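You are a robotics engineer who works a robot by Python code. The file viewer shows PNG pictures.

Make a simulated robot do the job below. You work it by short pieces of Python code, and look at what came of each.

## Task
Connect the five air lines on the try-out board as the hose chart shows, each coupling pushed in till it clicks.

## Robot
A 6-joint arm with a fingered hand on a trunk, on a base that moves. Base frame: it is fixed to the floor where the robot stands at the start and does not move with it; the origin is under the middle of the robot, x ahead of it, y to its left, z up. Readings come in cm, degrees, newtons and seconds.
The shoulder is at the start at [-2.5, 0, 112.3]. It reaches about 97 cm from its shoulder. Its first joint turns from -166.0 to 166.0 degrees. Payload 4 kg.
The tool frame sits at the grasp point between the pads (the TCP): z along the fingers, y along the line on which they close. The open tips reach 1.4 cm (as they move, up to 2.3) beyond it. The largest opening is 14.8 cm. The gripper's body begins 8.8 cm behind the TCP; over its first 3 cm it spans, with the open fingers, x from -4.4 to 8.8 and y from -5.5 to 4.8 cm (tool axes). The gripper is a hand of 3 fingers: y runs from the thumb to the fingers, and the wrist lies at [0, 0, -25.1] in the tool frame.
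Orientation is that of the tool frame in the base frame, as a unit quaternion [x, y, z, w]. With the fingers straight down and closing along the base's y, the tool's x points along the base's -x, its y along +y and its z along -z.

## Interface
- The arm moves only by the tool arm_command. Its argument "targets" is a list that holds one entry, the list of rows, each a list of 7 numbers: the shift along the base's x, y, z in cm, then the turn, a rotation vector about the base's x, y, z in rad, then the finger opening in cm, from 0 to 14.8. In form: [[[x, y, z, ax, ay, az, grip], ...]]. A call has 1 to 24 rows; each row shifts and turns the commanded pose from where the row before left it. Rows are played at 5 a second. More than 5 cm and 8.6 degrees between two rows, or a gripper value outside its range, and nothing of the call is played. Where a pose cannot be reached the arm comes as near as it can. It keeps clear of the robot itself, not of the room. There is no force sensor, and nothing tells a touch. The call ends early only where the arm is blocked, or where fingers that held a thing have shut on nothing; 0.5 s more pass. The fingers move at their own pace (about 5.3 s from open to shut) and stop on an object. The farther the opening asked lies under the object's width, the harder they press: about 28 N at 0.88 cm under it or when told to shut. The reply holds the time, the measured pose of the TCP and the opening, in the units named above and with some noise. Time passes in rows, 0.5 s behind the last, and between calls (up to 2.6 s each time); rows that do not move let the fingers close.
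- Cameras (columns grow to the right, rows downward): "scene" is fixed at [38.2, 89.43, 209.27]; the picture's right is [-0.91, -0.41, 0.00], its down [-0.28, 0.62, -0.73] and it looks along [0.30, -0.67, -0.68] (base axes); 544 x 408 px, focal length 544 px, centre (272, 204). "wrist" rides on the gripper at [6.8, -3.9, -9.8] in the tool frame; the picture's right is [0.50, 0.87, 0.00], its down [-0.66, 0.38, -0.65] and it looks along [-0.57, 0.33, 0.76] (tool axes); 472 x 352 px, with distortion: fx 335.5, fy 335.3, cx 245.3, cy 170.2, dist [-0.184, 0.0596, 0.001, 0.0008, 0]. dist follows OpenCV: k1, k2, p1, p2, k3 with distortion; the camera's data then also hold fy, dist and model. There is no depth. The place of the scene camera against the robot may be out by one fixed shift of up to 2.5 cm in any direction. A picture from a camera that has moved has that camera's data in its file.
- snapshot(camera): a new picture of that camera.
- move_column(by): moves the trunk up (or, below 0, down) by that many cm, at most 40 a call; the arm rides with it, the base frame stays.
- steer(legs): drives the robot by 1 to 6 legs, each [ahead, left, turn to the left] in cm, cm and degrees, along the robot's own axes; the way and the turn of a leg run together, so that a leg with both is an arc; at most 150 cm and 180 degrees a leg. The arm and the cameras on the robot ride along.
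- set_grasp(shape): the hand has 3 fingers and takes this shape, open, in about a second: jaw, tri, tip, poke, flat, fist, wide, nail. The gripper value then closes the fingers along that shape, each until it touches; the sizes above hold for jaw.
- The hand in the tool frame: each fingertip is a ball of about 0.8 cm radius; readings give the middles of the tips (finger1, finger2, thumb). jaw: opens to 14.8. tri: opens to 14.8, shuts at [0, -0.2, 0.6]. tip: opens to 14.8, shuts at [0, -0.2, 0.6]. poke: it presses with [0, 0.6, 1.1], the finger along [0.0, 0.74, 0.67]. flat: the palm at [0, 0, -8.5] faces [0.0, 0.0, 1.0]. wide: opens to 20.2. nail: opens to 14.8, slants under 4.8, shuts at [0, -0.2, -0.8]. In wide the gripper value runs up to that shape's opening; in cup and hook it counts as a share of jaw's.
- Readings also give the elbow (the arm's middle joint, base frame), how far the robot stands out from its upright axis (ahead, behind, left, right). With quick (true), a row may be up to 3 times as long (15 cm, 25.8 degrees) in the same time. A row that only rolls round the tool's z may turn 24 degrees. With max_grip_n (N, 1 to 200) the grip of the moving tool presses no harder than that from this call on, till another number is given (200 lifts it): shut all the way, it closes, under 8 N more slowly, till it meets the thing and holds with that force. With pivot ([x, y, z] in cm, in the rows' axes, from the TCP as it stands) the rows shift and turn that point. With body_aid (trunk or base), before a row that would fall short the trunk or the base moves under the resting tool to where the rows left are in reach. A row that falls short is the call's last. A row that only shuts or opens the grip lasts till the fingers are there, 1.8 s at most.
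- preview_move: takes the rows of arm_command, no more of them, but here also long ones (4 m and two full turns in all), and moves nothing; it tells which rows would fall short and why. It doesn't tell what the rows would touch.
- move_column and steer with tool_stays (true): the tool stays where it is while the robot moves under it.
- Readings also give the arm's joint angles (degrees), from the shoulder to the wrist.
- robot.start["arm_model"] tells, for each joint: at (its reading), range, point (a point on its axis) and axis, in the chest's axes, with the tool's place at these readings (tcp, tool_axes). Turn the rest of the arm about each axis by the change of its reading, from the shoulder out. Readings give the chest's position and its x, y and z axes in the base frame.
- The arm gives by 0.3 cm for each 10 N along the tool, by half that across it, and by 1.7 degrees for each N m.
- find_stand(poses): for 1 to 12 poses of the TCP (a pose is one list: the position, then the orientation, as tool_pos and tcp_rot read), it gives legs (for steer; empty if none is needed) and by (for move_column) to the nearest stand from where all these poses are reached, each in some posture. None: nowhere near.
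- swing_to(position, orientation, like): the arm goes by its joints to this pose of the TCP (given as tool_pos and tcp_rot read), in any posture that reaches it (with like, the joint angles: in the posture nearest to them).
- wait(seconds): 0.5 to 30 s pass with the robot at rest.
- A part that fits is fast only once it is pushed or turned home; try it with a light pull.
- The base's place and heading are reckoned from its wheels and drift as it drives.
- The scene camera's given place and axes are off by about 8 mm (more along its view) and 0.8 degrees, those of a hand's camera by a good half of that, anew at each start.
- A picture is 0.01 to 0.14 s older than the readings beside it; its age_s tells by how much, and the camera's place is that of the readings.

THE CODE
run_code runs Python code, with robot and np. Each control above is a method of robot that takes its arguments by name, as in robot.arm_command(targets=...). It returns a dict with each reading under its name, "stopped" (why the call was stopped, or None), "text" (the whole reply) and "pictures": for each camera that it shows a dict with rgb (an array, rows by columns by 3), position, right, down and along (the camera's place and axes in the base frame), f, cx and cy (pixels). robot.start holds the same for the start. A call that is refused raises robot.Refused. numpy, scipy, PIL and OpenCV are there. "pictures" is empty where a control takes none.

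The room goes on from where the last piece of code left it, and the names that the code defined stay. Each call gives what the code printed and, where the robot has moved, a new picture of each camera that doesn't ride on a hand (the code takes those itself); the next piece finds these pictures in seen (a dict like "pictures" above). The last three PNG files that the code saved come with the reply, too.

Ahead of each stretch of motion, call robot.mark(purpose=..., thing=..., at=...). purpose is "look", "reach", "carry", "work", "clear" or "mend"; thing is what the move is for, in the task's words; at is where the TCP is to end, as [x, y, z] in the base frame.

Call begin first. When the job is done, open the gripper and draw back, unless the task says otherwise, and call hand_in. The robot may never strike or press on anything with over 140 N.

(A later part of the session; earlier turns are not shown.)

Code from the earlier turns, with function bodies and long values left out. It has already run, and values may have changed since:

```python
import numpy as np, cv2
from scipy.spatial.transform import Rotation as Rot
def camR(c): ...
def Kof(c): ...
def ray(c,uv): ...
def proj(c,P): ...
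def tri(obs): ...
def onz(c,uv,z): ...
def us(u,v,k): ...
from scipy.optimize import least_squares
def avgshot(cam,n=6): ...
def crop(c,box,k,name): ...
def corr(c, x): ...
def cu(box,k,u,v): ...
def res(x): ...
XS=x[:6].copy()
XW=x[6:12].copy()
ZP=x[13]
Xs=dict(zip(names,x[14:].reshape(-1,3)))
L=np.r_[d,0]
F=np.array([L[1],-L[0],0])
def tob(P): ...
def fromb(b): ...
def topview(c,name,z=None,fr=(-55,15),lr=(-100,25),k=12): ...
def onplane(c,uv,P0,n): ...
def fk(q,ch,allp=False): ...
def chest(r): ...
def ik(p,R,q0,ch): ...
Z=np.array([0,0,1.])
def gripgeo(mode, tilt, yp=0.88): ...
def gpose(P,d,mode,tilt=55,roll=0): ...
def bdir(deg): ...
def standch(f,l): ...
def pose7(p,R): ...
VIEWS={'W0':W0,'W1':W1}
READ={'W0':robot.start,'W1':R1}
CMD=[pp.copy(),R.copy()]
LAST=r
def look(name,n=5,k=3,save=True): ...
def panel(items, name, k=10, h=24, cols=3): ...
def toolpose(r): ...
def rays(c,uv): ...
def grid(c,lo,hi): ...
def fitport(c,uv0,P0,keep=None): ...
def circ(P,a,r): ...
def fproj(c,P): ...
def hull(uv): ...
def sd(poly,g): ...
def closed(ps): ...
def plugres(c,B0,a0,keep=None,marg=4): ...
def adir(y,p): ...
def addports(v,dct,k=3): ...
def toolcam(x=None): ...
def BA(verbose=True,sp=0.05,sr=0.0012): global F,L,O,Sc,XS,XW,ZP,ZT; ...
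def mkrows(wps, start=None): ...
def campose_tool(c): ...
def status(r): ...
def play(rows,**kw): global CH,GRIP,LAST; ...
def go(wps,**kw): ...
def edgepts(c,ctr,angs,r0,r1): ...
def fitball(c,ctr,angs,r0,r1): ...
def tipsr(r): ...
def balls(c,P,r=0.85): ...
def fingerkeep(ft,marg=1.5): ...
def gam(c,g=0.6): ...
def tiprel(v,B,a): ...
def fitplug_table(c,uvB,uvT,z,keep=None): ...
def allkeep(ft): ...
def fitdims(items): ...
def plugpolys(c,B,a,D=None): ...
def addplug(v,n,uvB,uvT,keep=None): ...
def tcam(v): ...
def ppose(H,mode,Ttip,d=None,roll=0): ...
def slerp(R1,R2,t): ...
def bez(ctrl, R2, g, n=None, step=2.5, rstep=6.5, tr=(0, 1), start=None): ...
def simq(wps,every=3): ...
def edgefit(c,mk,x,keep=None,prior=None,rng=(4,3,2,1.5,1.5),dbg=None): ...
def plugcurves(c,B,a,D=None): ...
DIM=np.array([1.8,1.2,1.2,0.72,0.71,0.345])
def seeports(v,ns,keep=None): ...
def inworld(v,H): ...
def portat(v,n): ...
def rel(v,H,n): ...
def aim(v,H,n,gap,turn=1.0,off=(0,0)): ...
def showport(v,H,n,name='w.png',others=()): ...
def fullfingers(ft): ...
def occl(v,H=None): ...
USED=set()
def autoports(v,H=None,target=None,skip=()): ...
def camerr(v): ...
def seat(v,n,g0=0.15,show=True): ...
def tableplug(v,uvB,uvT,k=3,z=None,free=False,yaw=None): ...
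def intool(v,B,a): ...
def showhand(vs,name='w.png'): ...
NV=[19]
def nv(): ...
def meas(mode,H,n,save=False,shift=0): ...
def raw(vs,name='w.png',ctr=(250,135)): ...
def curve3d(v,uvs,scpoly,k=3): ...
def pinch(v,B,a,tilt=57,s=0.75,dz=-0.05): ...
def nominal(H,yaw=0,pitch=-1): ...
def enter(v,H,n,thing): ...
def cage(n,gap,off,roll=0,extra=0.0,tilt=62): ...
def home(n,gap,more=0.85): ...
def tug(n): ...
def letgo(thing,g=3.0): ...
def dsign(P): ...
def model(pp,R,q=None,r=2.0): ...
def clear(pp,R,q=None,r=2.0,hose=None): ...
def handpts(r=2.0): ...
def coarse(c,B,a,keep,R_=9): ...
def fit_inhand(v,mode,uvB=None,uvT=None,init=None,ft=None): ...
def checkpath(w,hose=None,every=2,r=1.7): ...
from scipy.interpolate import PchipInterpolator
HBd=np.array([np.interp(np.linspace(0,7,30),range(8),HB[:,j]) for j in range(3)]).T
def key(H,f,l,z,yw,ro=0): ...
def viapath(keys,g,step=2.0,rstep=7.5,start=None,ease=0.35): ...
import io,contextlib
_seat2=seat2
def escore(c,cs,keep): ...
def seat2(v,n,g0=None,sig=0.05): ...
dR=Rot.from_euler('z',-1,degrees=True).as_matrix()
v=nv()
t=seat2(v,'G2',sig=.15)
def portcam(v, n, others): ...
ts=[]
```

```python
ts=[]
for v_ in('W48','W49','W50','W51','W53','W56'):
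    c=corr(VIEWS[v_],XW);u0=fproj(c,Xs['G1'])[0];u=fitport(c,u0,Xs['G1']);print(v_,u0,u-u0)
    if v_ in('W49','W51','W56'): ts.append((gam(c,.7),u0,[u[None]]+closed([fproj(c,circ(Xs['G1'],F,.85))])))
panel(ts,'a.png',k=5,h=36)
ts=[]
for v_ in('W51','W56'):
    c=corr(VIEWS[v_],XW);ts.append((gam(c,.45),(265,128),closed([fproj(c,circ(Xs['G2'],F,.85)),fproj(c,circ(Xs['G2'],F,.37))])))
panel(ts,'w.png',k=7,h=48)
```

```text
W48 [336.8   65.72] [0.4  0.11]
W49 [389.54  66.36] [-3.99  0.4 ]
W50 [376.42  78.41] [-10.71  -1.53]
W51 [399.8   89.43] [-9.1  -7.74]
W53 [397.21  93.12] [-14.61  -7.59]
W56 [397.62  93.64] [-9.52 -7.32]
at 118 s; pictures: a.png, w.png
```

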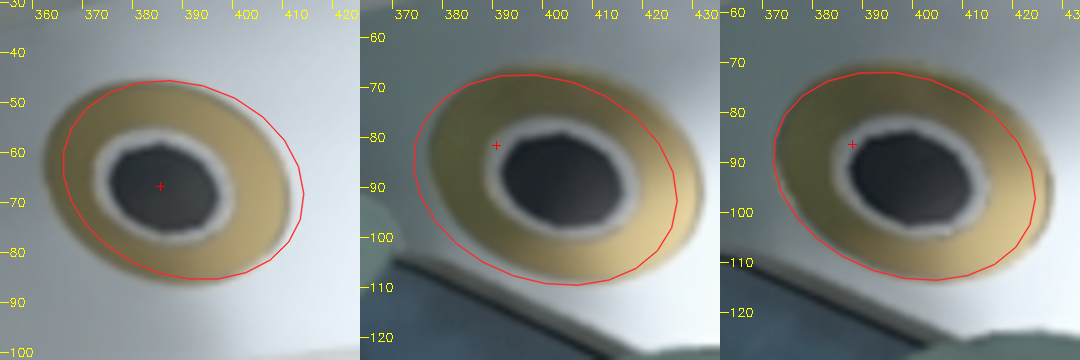

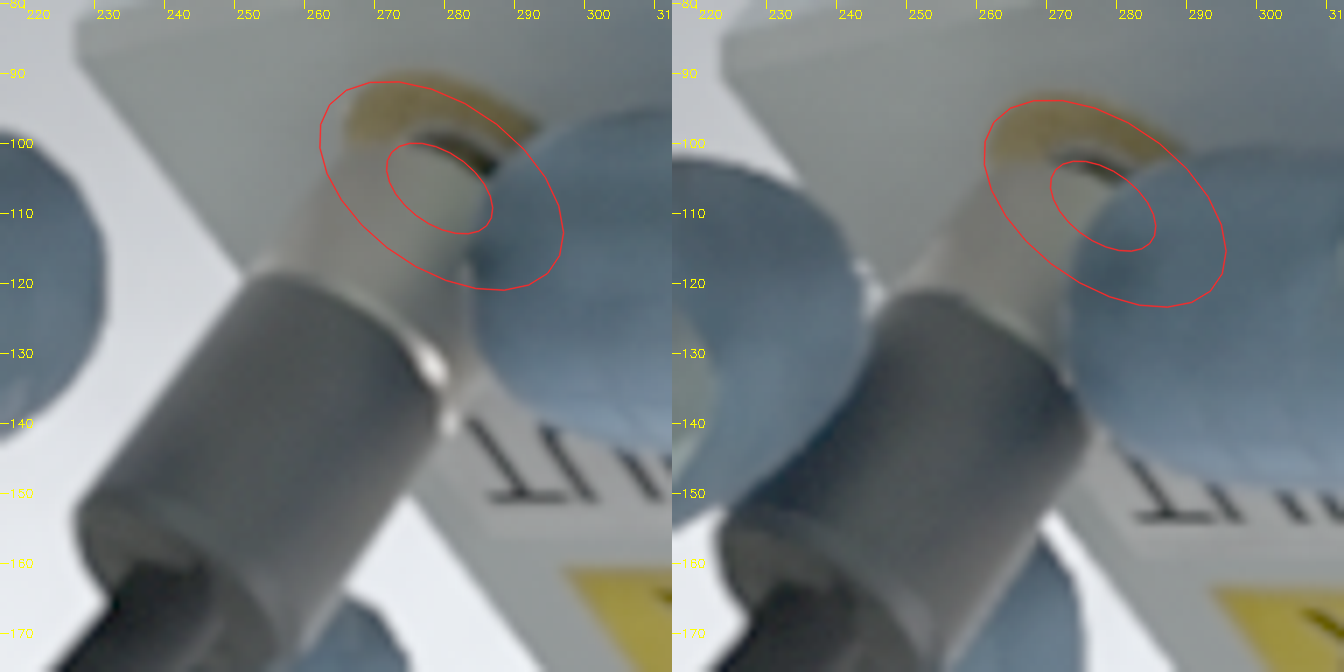

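```python
from scipy.ndimage import label
def holectr(c,P):
    u0=fproj(c,P)[0];ring=hull(fproj(c,circ(P,F,.55)));g=grid(c,ring.min(0),ring.max(0));g=g[sd(ring,g)<0];I=c['rgb'][...,1].astype(float);val=I[g[:,1],g[:,0]]
    th=(np.percentile(val,15)+np.percentile(val,65))/2;M=np.zeros(I.shape,bool);M[g[:,1],g[:,0]]=val<th;lb,n=label(M);k=np.bincount(lb.ravel())[1:].argmax()+1
    return np.argwhere(lb==k).mean(0)[::-1]
def portcam(v,n,others):
    c=corr(VIEWS[v],XW);obs=[(Xs[m],holectr(c,Xs[m])) for m in others]
    with contextlib.redirect_stdout(io.StringIO()): t=_seat2(v,n,0.4)
    U=t[2][-1];vv=c['position']-Xs[n];e2=vv-F*(vv@F);e2/=np.linalg.norm(e2);e1=np.cross(F,e2);tt=np.radians(np.linspace(-5,185,40));ring=Xs[n]+F*.05+.86*(np.cos(tt)[:,None]*e1+np.sin(tt)[:,None]*e2)
    def f(x):
        cc=dict(c,position=c['position']+x);return np.r_[np.concatenate([(fproj(cc,P)[0]-u)/.5 for P,u in obs]),(fproj(cc,ring)-U).mean(0)/.8,x/.08]
    x=least_squares(f,np.zeros(3)).x;return dict(c,position=c['position']+x),x
ts=[]
for v_ in('W51','W53','W55','W56'):
    c,dx=portcam(v_,'G2',['G1']);print(v_,'shift',np.array([F,L,Z])@dx,'tcp',tob(campose_tool(VIEWS[v_])[0]+dx));kf=fingerkeep(READ[v_]['fingertips'])[0];P=Xs['G2']
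    col=hull(fproj(c,np.vstack([circ(P-F*s,F,.95) for s in(0.3,4.2)])))
    for yw in(3,0,-3,-6,-9):
        def mk(x):
            a=F+L*np.tan(np.radians(yw))+Z*x[1];a/=np.linalg.norm(a);return P+L*x[2]+Z*x[3]-a*(3+x[0]),a,np.r_[DIM[:2],9,DIM[3:]]
        x=edgefit(c,mk,[0.33-yw*.02,-np.radians(yw+2)*.45,0,0],lambda g:kf(g)&(sd(col,g)<1),lambda x:x[2:]/0.03,rng=(3,2,1.5,1.5));B_,a_,_=mk(x)
        cs=[fproj(c,k) for k in plugcurves(c,B_,a_)];cs=[cs[i] for i in(0,1,3,4,6,7,8,9,10)];tp,tR=campose_tool(VIEWS[v_])
        print(yw,x[0].round(2),np.degrees(x[1]).round(1),x[2:],'rms %.2f'%edgefit.rms,round(escore(c,cs,kf)),[round(float(np.linalg.norm(np.cross(w_-B_,a_))),2) for w_ in tp+dx+np.array(READ[v_]['fingertips'])@tR.T])
        if yw in(0,-6) and v_=='W51': ts.append((gam(c,.45),fproj(c,P-F*1.9)[0],cs+closed([fproj(c,circ(B_,a_,.6))])))
panel(ts,'w.png',k=7,h=46)
```

```text
W51 shift [-0.09 -0.08 -0.04] tcp [ -2.73 -58.32  94.16]
3 0.48 -1.2 [ 0.25 -0.08] rms 0.26 521 [1.59, 1.92, 1.9]
0 0.49 -0.8 [ 0.13 -0.07] rms 0.16 506 [1.65, 1.95, 1.9]
-3 0.5 -0.0 [ 0.01 -0.04] rms 0.29 522 [1.71, 1.97, 1.91]
-6 0.57 1.8 [-0.02 -0.02] rms 0.30 507 [1.69, 2.08, 1.88]
-9 0.66 3.7 [-0.01 -0.03] rms 0.29 426 [1.62, 2.25, 1.86]
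W53 shift [0.01 0.06 0.03] tcp [ -2.51 -58.11  94.14]
3 0.47 -0.4 [ 0.36 -0.05] rms 0.39 351 [1.22, 1.13, 1.27]
0 0.5 -1.5 [ 0.3  -0.11] rms 0.36 326 [1.23, 1.18, 1.28]
-3 0.49 -1.3 [ 0.15 -0.09] rms 0.29 341 [1.3, 1.17, 1.28]
-6 0.5 -0.8 [ 0.01 -0.07] rms 0.28 354 [1.37, 1.16, 1.28]
-9 0.6 0.8 [ 0.  -0.1] rms 0.35 364 [1.31, 1.31, 1.23]
W55 shift [0.03 0.05 0.02] tcp [ -2.35 -58.13  94.17]
3 0.54 -2.1 [ 0.52 -0.2 ] rms 0.39 330 [1.13, 1.32, 1.23]
0 0.5 -1.6 [ 0.3  -0.13] rms 0.33 341 [1.28, 1.24, 1.24]
-3 0.52 -0.5 [ 0.22 -0.11] rms 0.31 345 [1.29, 1.29, 1.24]
-6 0.54 -0.1 [ 0.09 -0.1 ] rms 0.31 357 [1.36, 1.29, 1.22]
-9 0.59 1.3 [ 0.01 -0.07] rms 0.37 354 [1.37, 1.34, 1.21]
W56 shift [-0.01 -0.05  0.01] tcp [ -2.57 -58.2   94.14]
3 0.57 -0.5 [ 0.41 -0.16] rms 0.58 345 [1.28, 1.3, 1.39]
0 0.55 -0.4 [ 0.25 -0.14] rms 0.34 373 [1.38, 1.28, 1.39]
-3 0.59 0.5 [ 0.18 -0.13] rms 0.43 381 [1.38, 1.34, 1.38]
-6 0.64 1.8 [ 0.13 -0.13] rms 0.32 371 [1.36, 1.43, 1.36]
-9 0.71 3.7 [ 0.08 -0.11] rms 0.28 366 [1.33, 1.53, 1.35]
at 118 s; pictures: w.png
```

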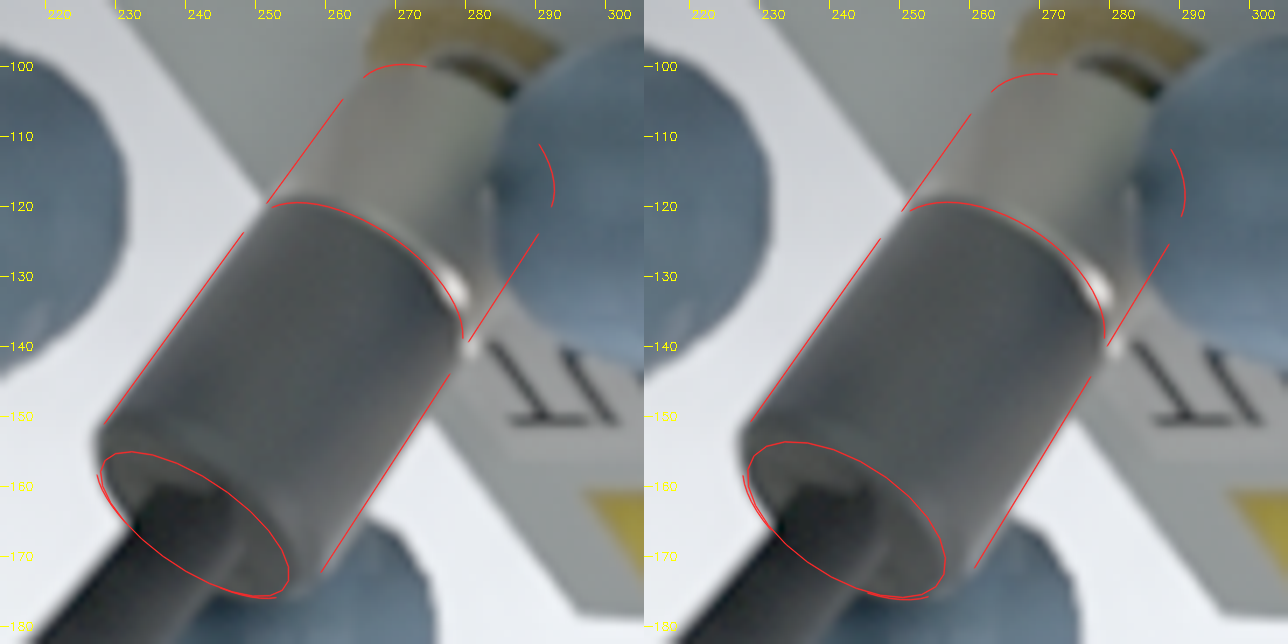

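```python
Rn=Rot.from_euler('z',0.7,degrees=True).as_matrix()@CMD[1];pn=fromb([-2.55,-58.2,94.16]);pv=Xs['G2']+F*0.35;dR=Rot.from_euler('z',5,degrees=True).as_matrix()
pa=pv+dR@(pn-pv);print(clear(pa,dR@Rn,None,1.35))
r=go([(pa-F*0.12-L*0.06+Z*0.05,dR@Rn,0.0,4)]);v=nv();look(v,save=False);camerr(v);t=seat2(v,'G2',sig=.15);panel([t,t[:2]],'w.png',k=5,h=48)
```

```text
{'f1': [np.float64(5.550808931755714), np.float64(8.381612081382713), np.float64(0.6486479202369736)], 'f2': [np.float64(-0.3299466623430922), np.float64(9.390358625678942), np.float64(1.722139748723972)], 'th': [np.float64(2.317702383193831), np.float64(3.992724507755014), np.float64(1.7405032429368088)], 'body': [np.float64(0.7899249082686746), np.float64(6.594495551491818), np.float64(8.780582375165228)], 'cam': [np.float64(5.89923928968216), np.float64(0.8434122918734204), np.float64(11.437787048500507)]}
t 119.6 stopped None tcp [ -2.59 -58.4   94.17] err [ 0.12  0.12 -0.04] rot [-0.06  0.07  0.17] w 1.62 tips [[1.32, 0.76, 0.48], [-1.13, 0.59, 0.47], [0.07, -1.52, 0.49]] q [7.1, 55.6, 0.0, 92.9, 28.1, -64.9, -35.9]
camerr [ 0.06  0.3  -0.04]
W57 G2 gap 0.71 yaw,pitch [-5.81  5.52] rms 0.52 48 port shift [-0.    0.06  0.1 ]
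 tips s,l,up [[2.14, 1.32, 0.15], [1.26, -0.74, 1.14], [0.99, -0.53, -1.25]]
at 120 s; pictures: scene, w.png
```

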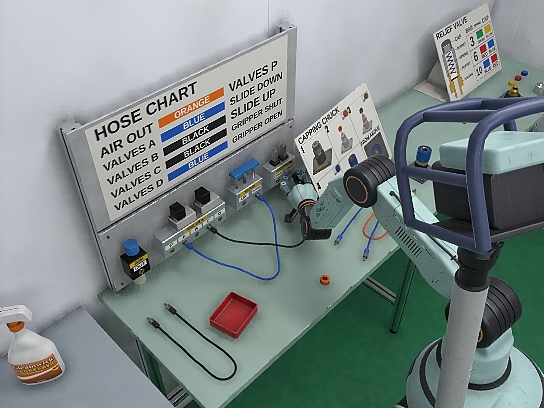

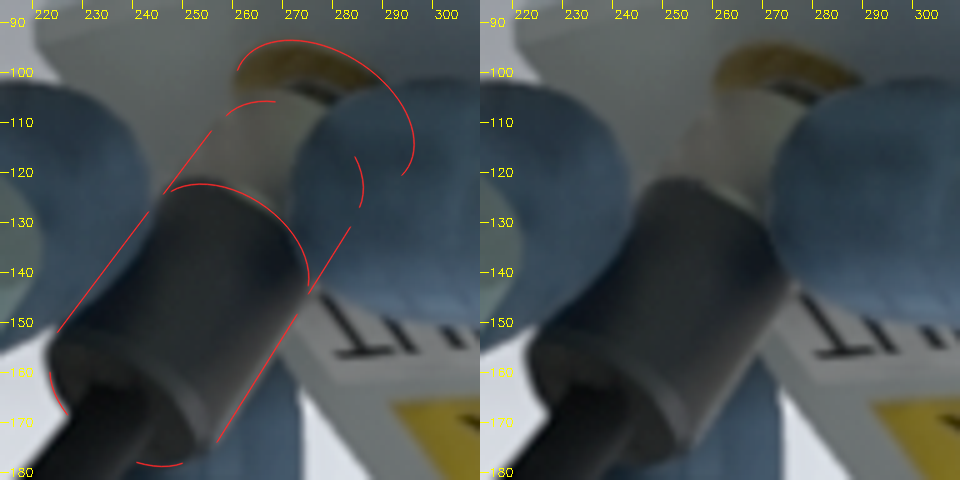

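```python
robot.mark(purpose='work',thing='black coupling into GRIPPER SHUT',at=list(map(float,CMD[0]+F*0.6)))
r=go([(CMD[0],CMD[1],0.0,3),(CMD[0]+F*1.2-L*0.08+Z*0.04,CMD[1],0.0,5)],max_grip_n=20);v=nv();look(v,save=False);camerr(v);t=seat2(v,'G2');home.t=t;panel([t,t[:2]],'w.png',k=5,h=48)
```

```text
t 121.6 stopped None tcp [ -2.34 -58.29  94.21] err [-0.84  0.3  -0.04] rot [-0.2   0.26  0.24] w 1.62 tips [[1.21, 0.62, 0.24], [-1.13, 0.45, 0.4], [0.0, -1.34, 0.52]] q [7.0, 56.0, 0.0, 91.8, 28.2, -64.0, -36.4]
camerr [-0.74  0.48 -0.1 ]
W58 G2 gap 0.36 yaw,pitch [-1.32  1.16] rms 0.32 43 port shift [ 0.    0.12 -0.02]
 tips s,l,up [[2.0, 1.49, 0.06], [1.09, -0.5, 0.93], [1.16, -0.29, -1.18]]
at 122 s; pictures: scene, w.png
```

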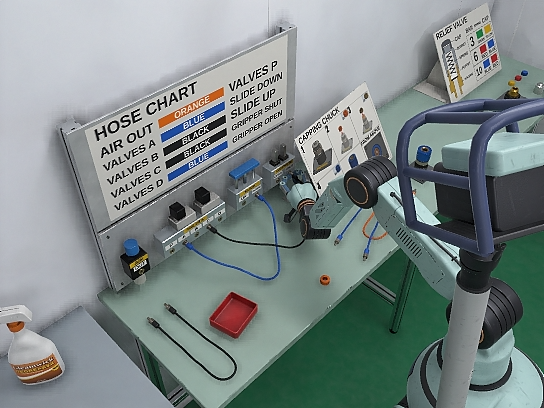

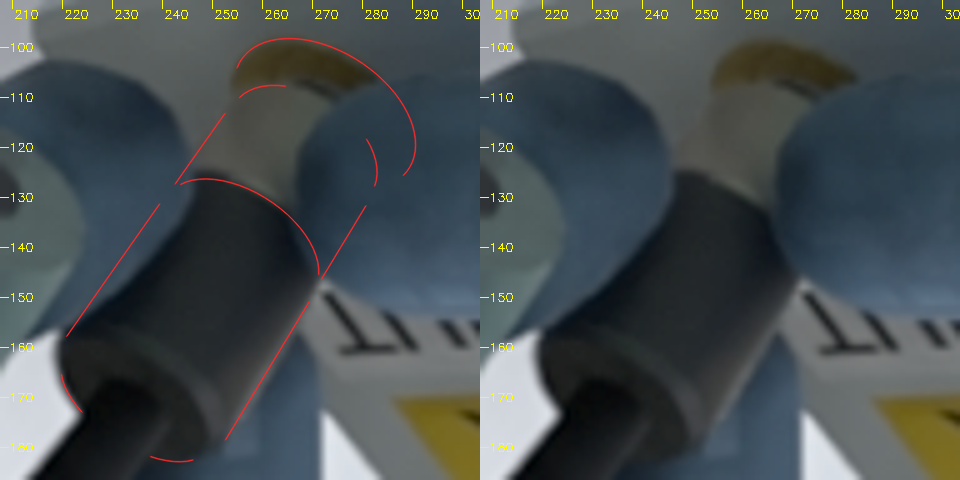

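```python
r=go([(CMD[0]+F*0.35+L*0.05,CMD[1],0.0,2)]);v=nv();look(v,save=False);camerr(v);t=seat2(v,'G2');home.t=t;panel([t,t[:2]],'w.png',k=5,h=48)
```

```text
t 122.4 stopped None tcp [ -1.82 -58.22  94.24] err [-0.66  0.32 -0.01] rot [-0.2   0.26  0.24] w 1.67 tips [[1.21, 0.62, 0.24], [-1.13, 0.45, 0.4], [0.0, -1.34, 0.52]] q [6.9, 56.2, 0.0, 90.8, 28.4, -63.5, -36.7]
camerr [-0.69  0.35 -0.05]
W59 G2 gap -0.02 yaw,pitch [-2.77 -0.9 ] rms 0.45 43 port shift [-0.   -0.   -0.03]
 tips s,l,up [[1.97, 1.52, 0.08], [1.08, -0.49, 0.92], [1.22, -0.28, -1.18]]
at 122 s; pictures: scene, w.png
```

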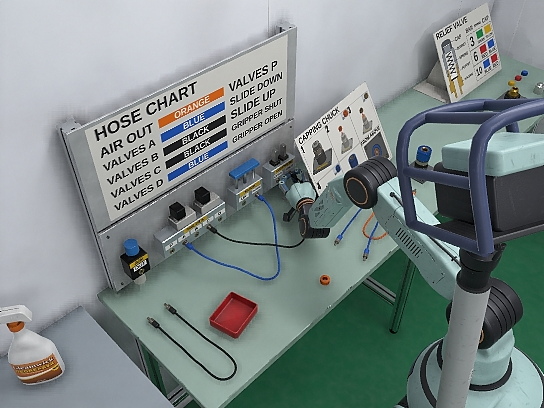

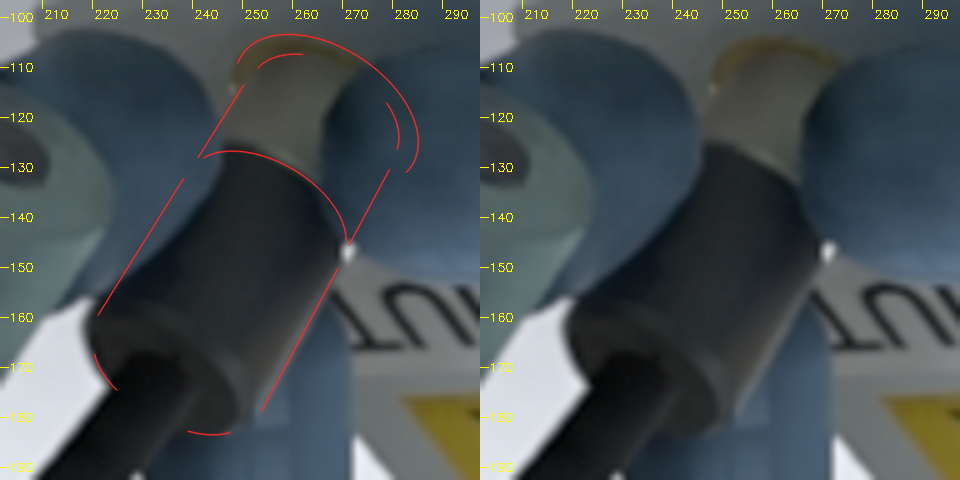

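```python
def tug(n,d=None):
    if d is None: d=0.5-((campose_tool(VIEWS['W%d'%NV[0]])[0]+toolpose(LAST)[0])/2-CMD[0])@F*1.2
    go([(CMD[0]-F*d,CMD[1],0.0,3)]);v=nv();look(v,save=False);camerr(v);tug.t=seat2(v,n,-0.05)
    lag=((campose_tool(VIEWS[v])[0]+toolpose(LAST)[0])/2-CMD[0])@F;ok=seat2.gap<0.07 and lag>0.25;print('TUG',n,ok,round(lag,2))
    panel([home.t[:2],tug.t[:2]],'t.png',k=4,h=42)
    if ok: USED.add(n)
    return ok
ok=tug('G2',1.4)
def gkey(f,l,z,yw,ro=0,tilt=57): return gpose(fromb([f,l,z]),bdir(yw),'F',tilt,ro)
print(tob(CMD[0]+CMD[1]@gripgeo('F',55)[2]))
keys=[gkey(-2.9,-58.6,94.2,0,84,52),gkey(-3.8,-55.5,94.3,0,83,50),gkey(-11,-52.5,94.6,-2,79,50),gkey(-15,-49,98,-4,45,52),gkey(-16,-38,102,0,8,56),gkey(-15,-15,101,0,0),gkey(-13,-1,92,0,0)]
w=viapath(keys,2.8,step=3);checkpath(w,HBd,2,2.2);print(len(w))
```

```text
t 123.4 stopped None tcp [ -2.   -58.26  94.26] err [0.56 0.28 0.01] rot [-0.23 -0.04  0.74] w 1.54 tips [[1.32, 0.63, 0.49], [-1.12, 0.59, 0.38], [-0.02, -1.24, 0.53]] q [7.2, 55.8, 0.0, 92.2, 27.4, -64.3, -35.7]
camerr [ 0.51  0.2  -0.01]
W60 G2 gap -0.03 yaw,pitch [-3.59 -1.73] rms 0.36 42 port shift [ 0.   -0.04  0.04]
 tips s,l,up [[2.02, 1.35, -0.01], [0.9, -0.58, 0.98], [1.08, -0.42, -1.15]]
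TUG G2 True 0.53
[ -2.52 -59.6   94.15]
0 [ -3. -58.  94.] [  6.  55.   0.  93.  32. -65. -37.] sign -0.0(f2) table 1.0(cam) board 0.2(f1) hose 5.8(wrist) 
2 [ -4. -54.  94.] [ -0.  54.   0.  94.  44. -67. -41.] sign 1.6(f2) table 1.5(cam) board 1.4(f1) hose 2.3(cam) 
4 [ -9. -52.  95.] [ -3.  50.   0. 105.  47. -72. -36.] sign 2.3(f2) table 2.1(cam) board 6.8(f1) hose 1.4(cam) 
6 [-13. -50.  96.] [ -5.  41.   0. 114.  51. -66. -26.] sign 3.6(f2) table 5.8(th) board 10.4(f1) hose 2.0(cam) 
8 [-14. -49.  98.] [ -4.  33.   0. 119.  49. -54. -17.] sign 5.0(f2) table 8.3(th) board 11.8(f1) hose 6.7(cam) 
10 [-15. -47.  99.] [ -2.  26.   0. 122.  44. -43.  -5.] sign 6.8(f2) table 10.6(th) board 12.5(f1) hose 8.0(th) 
12 [-16. -44. 101.] [ -2.  20.   0. 125.  34. -33.  12.] sign 10.1(f2) table 13.5(th) board 13.1(f1) hose 7.9(th) 
14 [-16. -39. 103.] [ -3.  16.   0. 126.  20. -27.  35.] sign 15.1(f2) table 15.6(th) board 13.5(f1) hose 9.5(th) 
16 [-16. -33. 103.] [ -8.  16.   0. 126.  17. -28.  46.] sign 19.8(f2) table 15.9(th) board 13.5(f1) hose 10.4(f2) 
18 [-16. -27. 103.] [-16.  18.   0. 124.  28. -29.  42.] sign 24.9(f2) table 15.7(f2) board 13.3(f1) hose 12.6(f2) 
20 [-15. -21. 103.] [-23.  21.   0. 120.  42. -31.  33.] sign 30.4(f2) table 15.4(f2) board 13.0(f1) hose 14.8(f2) 
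22 [-15. -16. 102.] [-30.  25.   0. 114.  56. -33.  23.] sign 35.9(f2) table 15.0(f2) board 12.7(f1) hose 17.9(f2) 
24 [-15. -10. 100.] [-36.  31.   0. 106.  65. -36.  17.] sign 41.1(f2) table 13.4(th) board 12.1(f1) hose 21.1(f2) 
26 [-14.  -5.  97.] [-39.  38.   0.  99.  69. -38.  16.] sign 45.6(f2) table 10.0(th) board 11.4(f1) hose 23.8(f2) 
28 [-13.  -2.  94.] [-41.  45.   0.  92.  71. -39.  15.] sign 49.2(f2) table 6.7(th) board 10.8(f1) hose 26.4(f2) 
29 [-13.  -1.  93.] [-42.  47.   0.  90.  72. -39.  14.] sign 50.0(f2) table 6.0(f2) board 10.6(f1) hose 27.0(f2) 
30
at 123 s; pictures: scene, t.png
```

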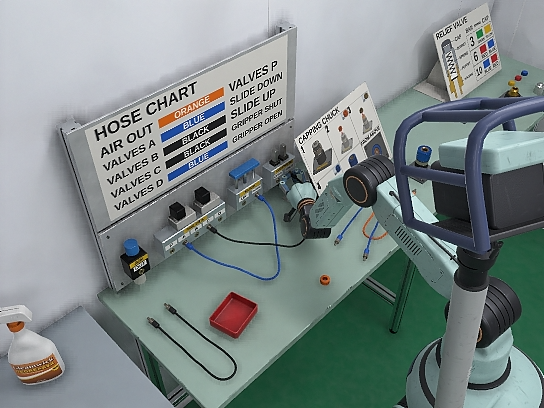

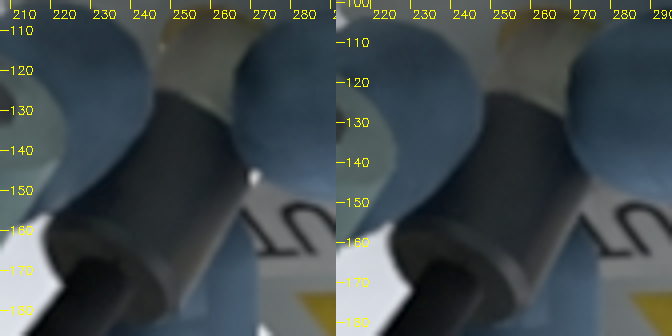

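```python
Sn=corr(avgshot('scene',5)[0],XS);crop(Sn,(240,165,350,280),9,'a.png')
for nm,s in model(CMD[0],CMD[1]).items(): print(nm,tob(np.array([s[0][0],s[len(s)//2][0],s[-1][0]])).round(1).tolist())
keys=[gkey(-2.9,-58.6,94.2,0,84,52),gkey(-3.6,-56.6,94.4,0,82,50),gkey(-7.5,-53.5,97.5,-8,68,50),gkey(-11,-48,101,-6,35,52),gkey(-13,-36,102,0,5,56),gkey(-14,-15,101,0,0),gkey(-13,-1,92,0,0)]
w=viapath(keys,2.8,step=3.2);checkpath(w[:12],HBd,1,2.2);print(len(w))
```

```text
f1 [[-1.0, -57.2, 94.4], [-3.1, -52.3, 94.9], [-14.2, -49.0, 95.3]]
f2 [[-2.6, -59.8, 95.9], [-7.1, -59.1, 98.6], [-15.7, -51.5, 96.6]]
th [[-2.6, -59.5, 92.4], [-7.2, -58.2, 89.9], [-15.7, -51.2, 93.4]]
body [[-11.9, -52.7, 94.9], [-16.9, -49.5, 95.2], [-22.0, -46.3, 95.6]]
cam [[-9.2, -48.6, 87.8], [-11.4, -49.1, 90.2], [-13.6, -49.6, 92.6]]
0 [ -3. -58.  94.] [  6.  55.   0.  93.  32. -65. -37.] sign -0.0(f2) table 1.0(cam) board 0.2(f1) hose 5.8(wrist) 
1 [ -3. -57.  94.] [  3.  55.   0.  92.  40. -66. -41.] sign 0.8(f2) table 1.3(cam) board 0.5(f1) hose 4.3(cam) 
2 [ -5. -54.  95.] [ -0.  52.   0.  95.  48. -64. -40.] sign 0.6(f2) table 3.2(cam) board 1.9(f1) hose 1.3(cam) 
3 [ -6. -53.  97.] [ -3.  47.   0.  98.  55. -62. -39.] sign 0.9(f2) table 6.1(cam) board 3.7(f1) hose -1.6(cam) 
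4 [ -8. -52.  98.] [ -4.  42.   0. 100.  61. -58. -38.] sign 1.5(f2) table 8.2(th) board 4.9(f1) hose 1.1(cam) 
5 [ -9. -51.  99.] [ -5.  38.   0. 103.  65. -53. -35.] sign 2.2(f2) table 9.6(th) board 5.8(f1) hose 4.1(cam) 
6 [ -9. -50. 100.] [ -4.  34.   0. 106.  65. -48. -31.] sign 2.9(f2) table 11.0(th) board 6.7(f1) hose 6.2(th) 
7 [-10. -49. 101.] [ -3.  30.   0. 109.  62. -42. -24.] sign 3.9(f2) table 12.2(th) board 7.4(f1) hose 6.6(th) 
8 [-11. -48. 102.] [ -3.  27.   0. 112.  57. -37. -16.] sign 5.2(f2) table 13.1(th) board 8.1(f1) hose 7.0(th) 
9 [-11. -46. 102.] [ -2.  24.   0. 115.  50. -32.  -6.] sign 6.8(f2) table 13.9(th) board 8.7(f1) hose 7.0(th) 
10 [-12. -44. 102.] [ -2.  22.   0. 117.  42. -28.   5.] sign 9.0(f2) table 14.7(th) board 9.2(f1) hose 6.9(th) 
11 [-12. -41. 103.] [ -2.  20.   0. 118.  33. -25.  19.] sign 11.5(f2) table 15.2(th) board 9.8(f1) hose 7.4(th) 
27
at 123 s; pictures: a.png
```

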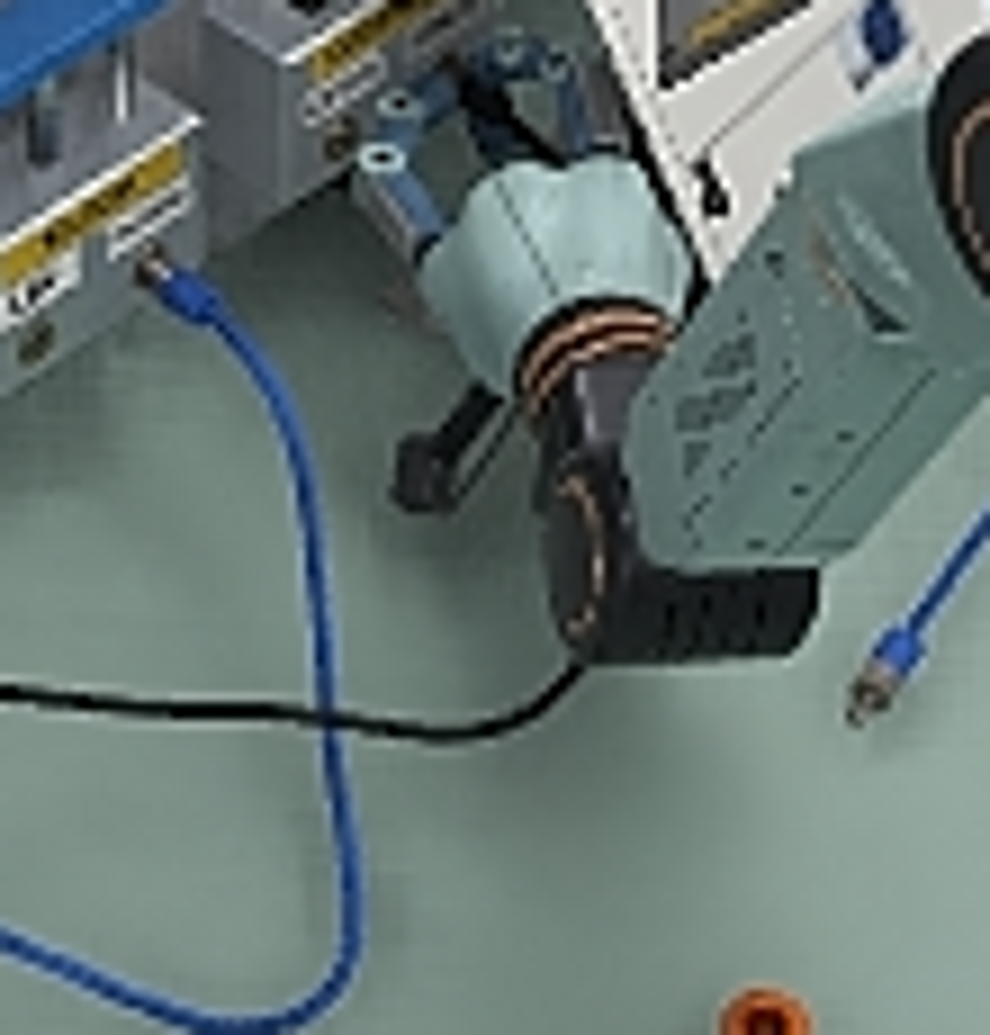

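```python
def dense(P,n=25):
    P=np.array(P,float);return PchipInterpolator(range(len(P)),P)(np.linspace(0,len(P)-1,n))
HK=fromb(dense([[-14.5,-37,91],[-18,-42,89],[-18.3,-47,88.5],[-16,-52,89.5]],12));HH=np.vstack([HBd,HK])
k0=np.array([-3.3,-57.0,94.3,0,83,50]);k3=np.array([-12,-45,101,0,20,52]);rng_=np.random.default_rng(0)
def score(K):
    ks=[k0,K[0],K[1],k3];s=9
    for a_,b_ in zip(ks,ks[1:]):
        for t in np.linspace(.15,1,7):
            m=np.array(list(clear(*gkey(*(a_*(1-t)+b_*t)),None,2.2,HH).values())).min(0);s=min(s,m[0]+.3,m[1]+.3,m[2]+.5,m[3])
    return s
K=np.array([[-7,-54,94.6,0,74,50],[-10,-52.5,96,0,52,50.]]);sb=score(K);print(sb)
for i in range(350):
    K2=K+rng_.normal(size=K.shape)*[.6,.5,.5,3,3,0];s=score(K2)
    if s>sb: K,sb=K2,s
print(sb,K)
keys=[gkey(-2.9,-58.7,94.2,0,84,52),gkey(*k0),gkey(*K[0]),gkey(*K[1]),gkey(*k3),gkey(-14,-20,101,0,0),gkey(-12.3,-1,90.5,0,0)]
w=viapath(keys,2.8,step=3.2);checkpath(w[:12],HH,1,2.2);print(len(w))
```

```text
-0.3134905134604015
1.0766857421803118 [[ -5.24 -52.97  94.78  15.68  75.96  50.  ]
 [-10.72 -52.89  95.37   6.03  52.53  50.  ]]
0 [ -3. -58.  94.] [  6.  55.   0.  93.  32. -65. -37.] sign -0.1(f2) table 1.0(cam) board 0.2(f1) hose 2.3(th) 
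1 [ -3. -57.  94.] [  3.  55.   0.  91.  41. -66. -41.] sign 0.9(f2) table 1.2(cam) board 0.4(f1) hose 3.1(th) 
2 [ -4. -54.  95.] [  1.  53.   0.  96.  40. -65. -38.] sign 1.5(f2) table 2.0(cam) board 1.4(f1) hose 2.5(cam) 
3 [ -5. -52.  95.] [  2.  50.   0. 102.  30. -64. -31.] sign 1.6(f2) table 2.7(cam) board 2.3(f1) hose 1.6(cam) 
4 [ -6. -52.  95.] [  5.  47.   0. 107.  20. -63. -24.] sign 1.1(f2) table 3.7(cam) board 3.5(f1) hose 1.8(cam) 
5 [ -8. -52.  95.] [  6.  43.   0. 112.  18. -59. -17.] sign 0.6(f2) table 5.2(th) board 5.6(f1) hose 1.2(cam) 
6 [ -9. -52.  96.] [  5.  40.   0. 114.  22. -56. -14.] sign 0.7(f2) table 5.7(th) board 7.0(f1) hose 1.8(th) 
7 [-10. -52.  96.] [  4.  37.   0. 115.  27. -51. -11.] sign 0.9(f2) table 6.2(th) board 8.0(f1) hose 2.2(th) 
8 [-11. -52.  96.] [  4.  35.   0. 115.  32. -45.  -9.] sign 1.0(f2) table 7.1(th) board 8.4(f1) hose 3.2(th) 
9 [-11. -51.  97.] [  3.  31.   0. 115.  36. -38.  -7.] sign 1.8(f2) table 8.7(th) board 8.6(f1) hose 5.1(th) 
10 [-11. -50.  99.] [  3.  27.   0. 115.  37. -32.  -3.] sign 3.4(f2) table 10.9(th) board 8.9(f1) hose 7.2(th) 
11 [-12. -47. 101.] [  2.  24.   0. 116.  37. -26.   3.] sign 5.6(f2) table 13.1(th) board 9.1(f1) hose 6.9(th) 
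29
at 123 s; pictures: none, as the robot has not moved
```

```python
robot.mark(purpose='clear',thing='black coupling in GRIPPER SHUT',at=list(map(float,gkey(*k3)[0])))
p0=CMD[0]+F*0.15+L*0.1
r=go([(p0,CMD[1],0.0,1),(p0,CMD[1],2.2,1)],max_grip_n=10)
kk=gkey(-2.9,-59.2,94.2,0,84,52)
w=[(kk[0],kk[1],2.9,3)]+viapath(keys[1:],2.9,step=3.2,start=kk)
rows=mkrows(w);r=play(rows[:16])
robot.mark(purpose='reach',thing='second black air line coupling',at=list(map(float,gkey(-11,-1,85.7,0)[0])))
if not r['stopped']: r=play(rows[16:])
v=nv();look(v);VK=v
topview(corr(avgshot('scene',4)[0],XS),'top.png',fr=(-45,10),lr=(-95,15))
```

```text
t 124.4 stopped None tcp [ -2.15 -58.48  94.26] err [ 0.26 -0.04  0.01] rot [-0.02  0.09 -0.02] w 2.03 tips [[1.57, 0.84, 0.5], [-1.28, 0.64, 0.46], [0.03, -1.73, 0.55]] q [7.1, 55.7, 0.0, 92.2, 28.1, -64.3, -36.1]
t 128.1 stopped None tcp [-11.89 -43.83 102.02] err [0.13 0.07 0.02] rot [ 0.12  0.1  -0.12] w 2.93 tips [[1.94, 1.13, 0.57], [-1.84, 1.08, 0.64], [0.01, -2.11, 0.66]] q [1.0, 21.6, 0.0, 116.3, 28.6, -21.8, 18.4]
t 131.8 stopped None tcp [-12.21  -0.86  91.63] err [0.11 0.14 0.07] rot [ 0.28 -0.17  0.1 ] w 2.93 tips [[1.94, 1.13, 0.57], [-1.84, 1.08, 0.64], [0.01, -2.11, 0.66]] q [-40.8, 49.5, 0.0, 87.5, 70.3, -39.0, 15.2]
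at 132 s; pictures: scene, w.png, top.png
```

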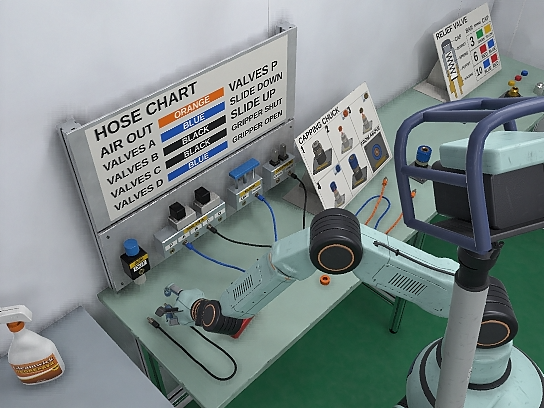

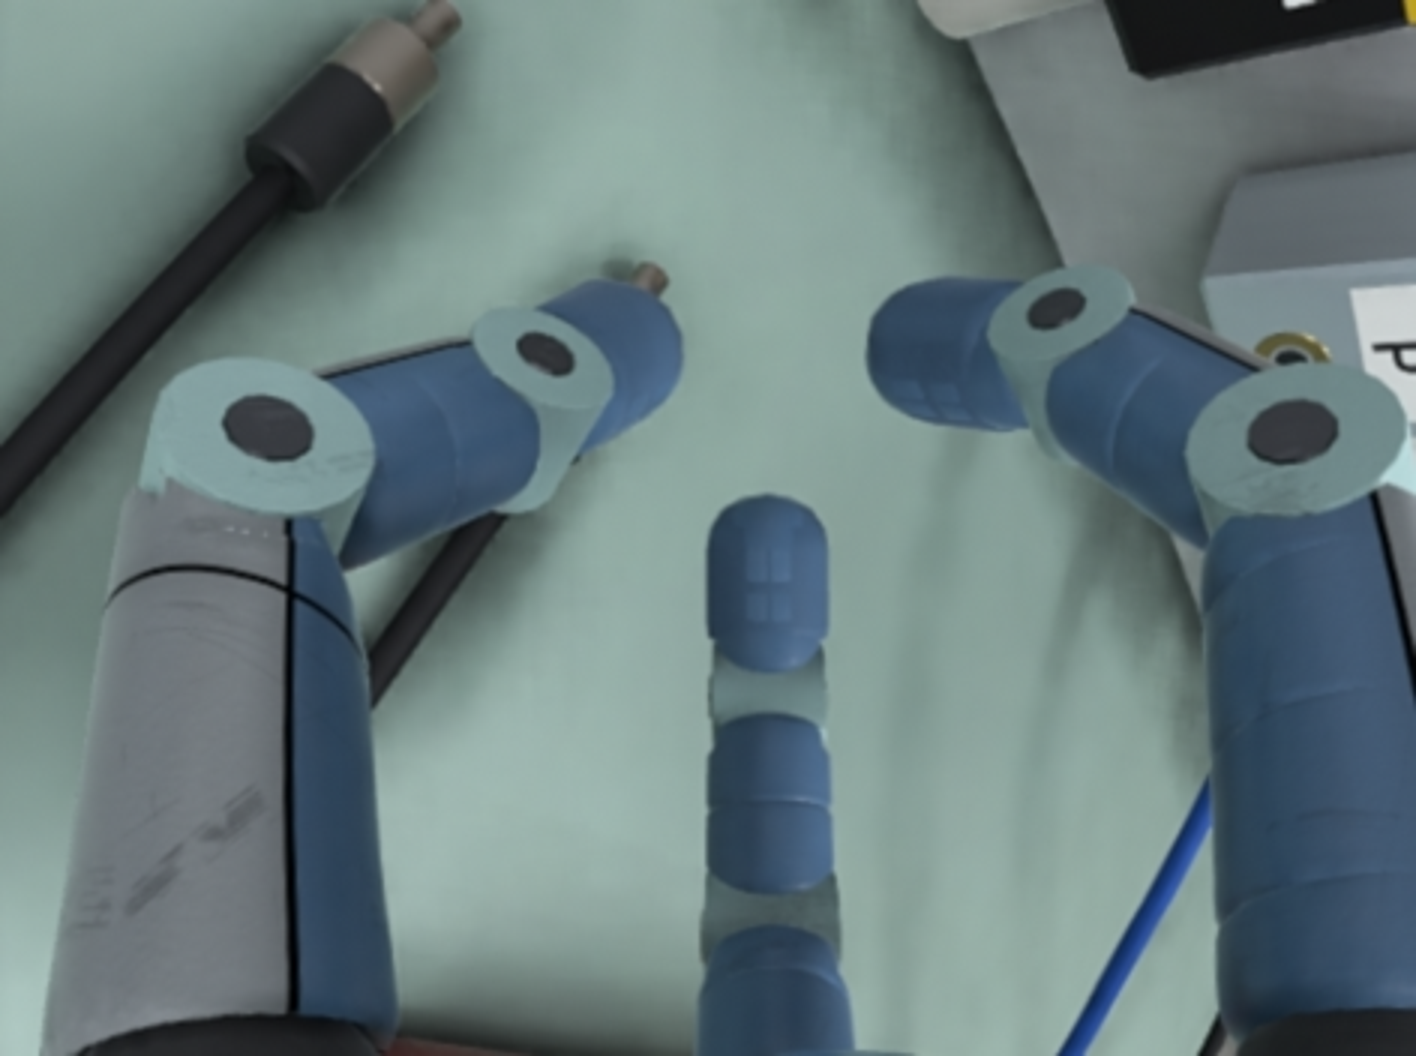

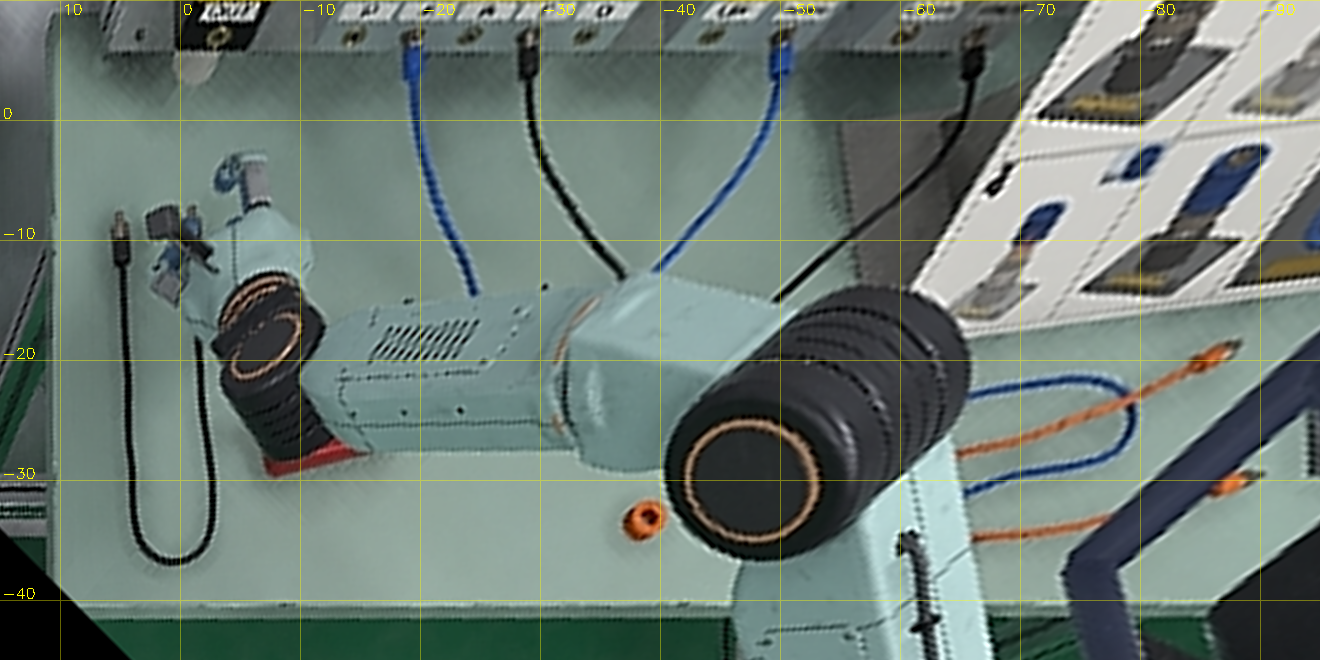

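```python
B,a=tableplug(VK,(482,520),(652,274),yaw=.01);print(tob(Xs['kl1b']),tob(Xs['kl1']))
H=pinch(VK,B,a,tilt=58)
```

```text
W61 plug B [-11.64  -1.02  85.71] yaw 3.3 pitch 0.0 rms 0.09 19
Traceback (most recent call last):
  File "code90", line 2, in <module>
    B,a=tableplug(VK,(482,520),(652,274),yaw=.01);print(tob(Xs['kl1b']),tob(Xs['kl1']))
                                                            ~~^^^^^^^^
KeyError: 'kl1b'
at 132 s; pictures: none, as the robot has not moved
```

```python
T_=B+4.2*a;a=bdir(1.8);B=T_-4.2*a
H=pinch(VK,B,a,tilt=58)
```

```text
t 134.7 stopped None tcp [-10.79  -1.02  86.69] err [ 0.16  0.03 -0.03] rot [ 0.07 -0.17 -0.19] w 1.52 tips [[0.61, 0.36, 0.19], [-1.17, 0.91, 0.55], [-0.07, -1.33, 0.47]] q [-39.1, 56.1, 0.0, 83.8, 62.6, -38.9, 21.0]
camerr [ 0.1   0.11 -0.04]
[ 1.32 -0.06  1.48]
[ 0.96 -1.43  0.21]
[0.8  1.06 0.12]
W62 s 0.95 delta 0.06 yaw 4.6 pitch -3.6 tip [0.95 0.35 3.31] px [272.04  95.58] dists [1.38, 1.29, 1.21] rms 0.16 n 63
at 135 s; pictures: scene, w.png
```

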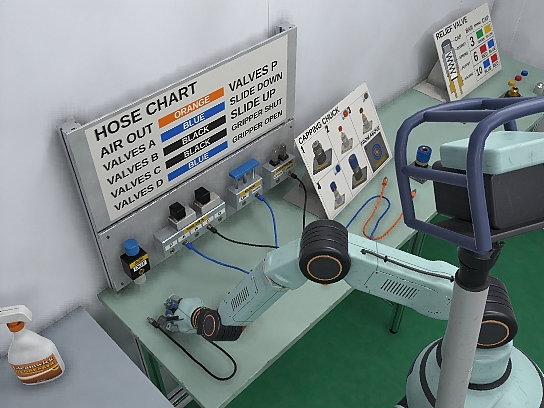

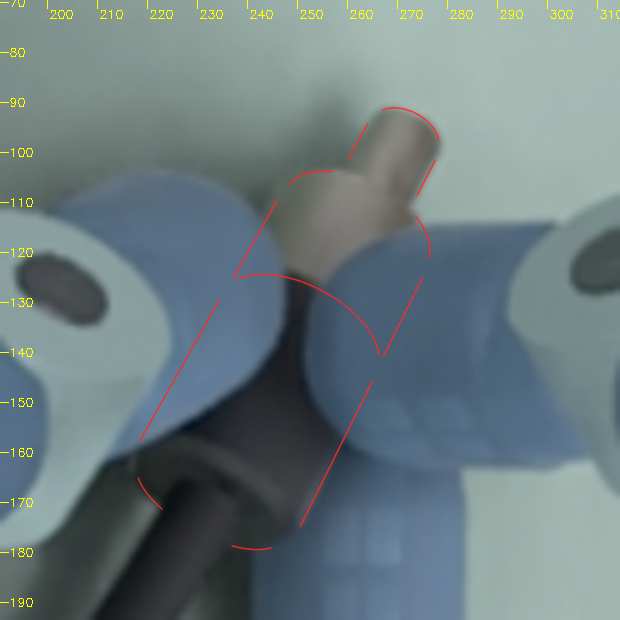

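```python
def key(H,f,l,z,yw,ro=0,pi=0): return ppose(H,'F',fromb([f,l,z]),bdir(yw)*np.cos(np.radians(pi))+Z*np.sin(np.radians(pi)),ro)
Hn=nominal(H,1,-2)
keys=[key(Hn,-10,-2,100,0,0,12),key(Hn,-14,-15,119,-12,0,25)]
keys2=[key(Hn,-16,-31,110,-22,0,16),key(Hn,-8,-38,97.5,-8,0,3),key(Hn,-1.8,-38.28,ZP,0)]
w=viapath(keys,0.9,step=2.8);w2=viapath(keys2,0.9,step=2.6,start=keys[-1]);simq(w+w2,4)
robot.mark(purpose='carry',thing='black air line coupling to SLIDE UP',at=list(map(float,keys2[-1][0])))
r=go(w);v=nv();look(v,k=2);crop(avgshot('scene',3)[0],(120,150,380,400),4,'a.png')
```

```text
0 [-11.  -1.  88.] [-40.  55.   0.  85.  62. -40.  21.] 
4 [-13.  -2.  97.] [-42.  45.   0.  93.  61. -48.  23.] 
8 [-15.  -4. 107.] [-45.  35.   0. 100.  64. -56.  21.] 
12 [-16. -10. 115.] [-44.  25.   0. 108.  66. -62.  19.] 
16 [-18. -15. 118.] [-42.  19.   0. 113.  66. -64.  20.] 
20 [-19. -24. 114.] [-35.  16.   0. 122.  66. -63.  25.] 
24 [-19. -32. 108.] [-25.  17.   0. 127.  59. -55.  33.] 
28 [-14. -36. 100.] [-10.  25.   0. 123.  33. -41.  44.] 
32 [ -6. -38.  95.] [ -1.  35.   0. 107.   6. -28.  56.] 
33 [ -5. -38.  95.] [ -1.  37.   0. 105.   4. -26.  58.] 
max step 7.8
t 138.4 stopped None tcp [-17.13 -14.25 118.39] err [ 0.17 -0.06  0.01] rot [-0.21  0.05  0.13] w 1.52 tips [[0.73, 0.42, 0.28], [-1.24, 0.78, 0.58], [0.02, -1.5, 0.51]] q [-42.0, 19.2, 0.0, 111.9, 65.6, -64.0, 18.6]
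at 139 s; pictures: scene, w.png, a.png
```

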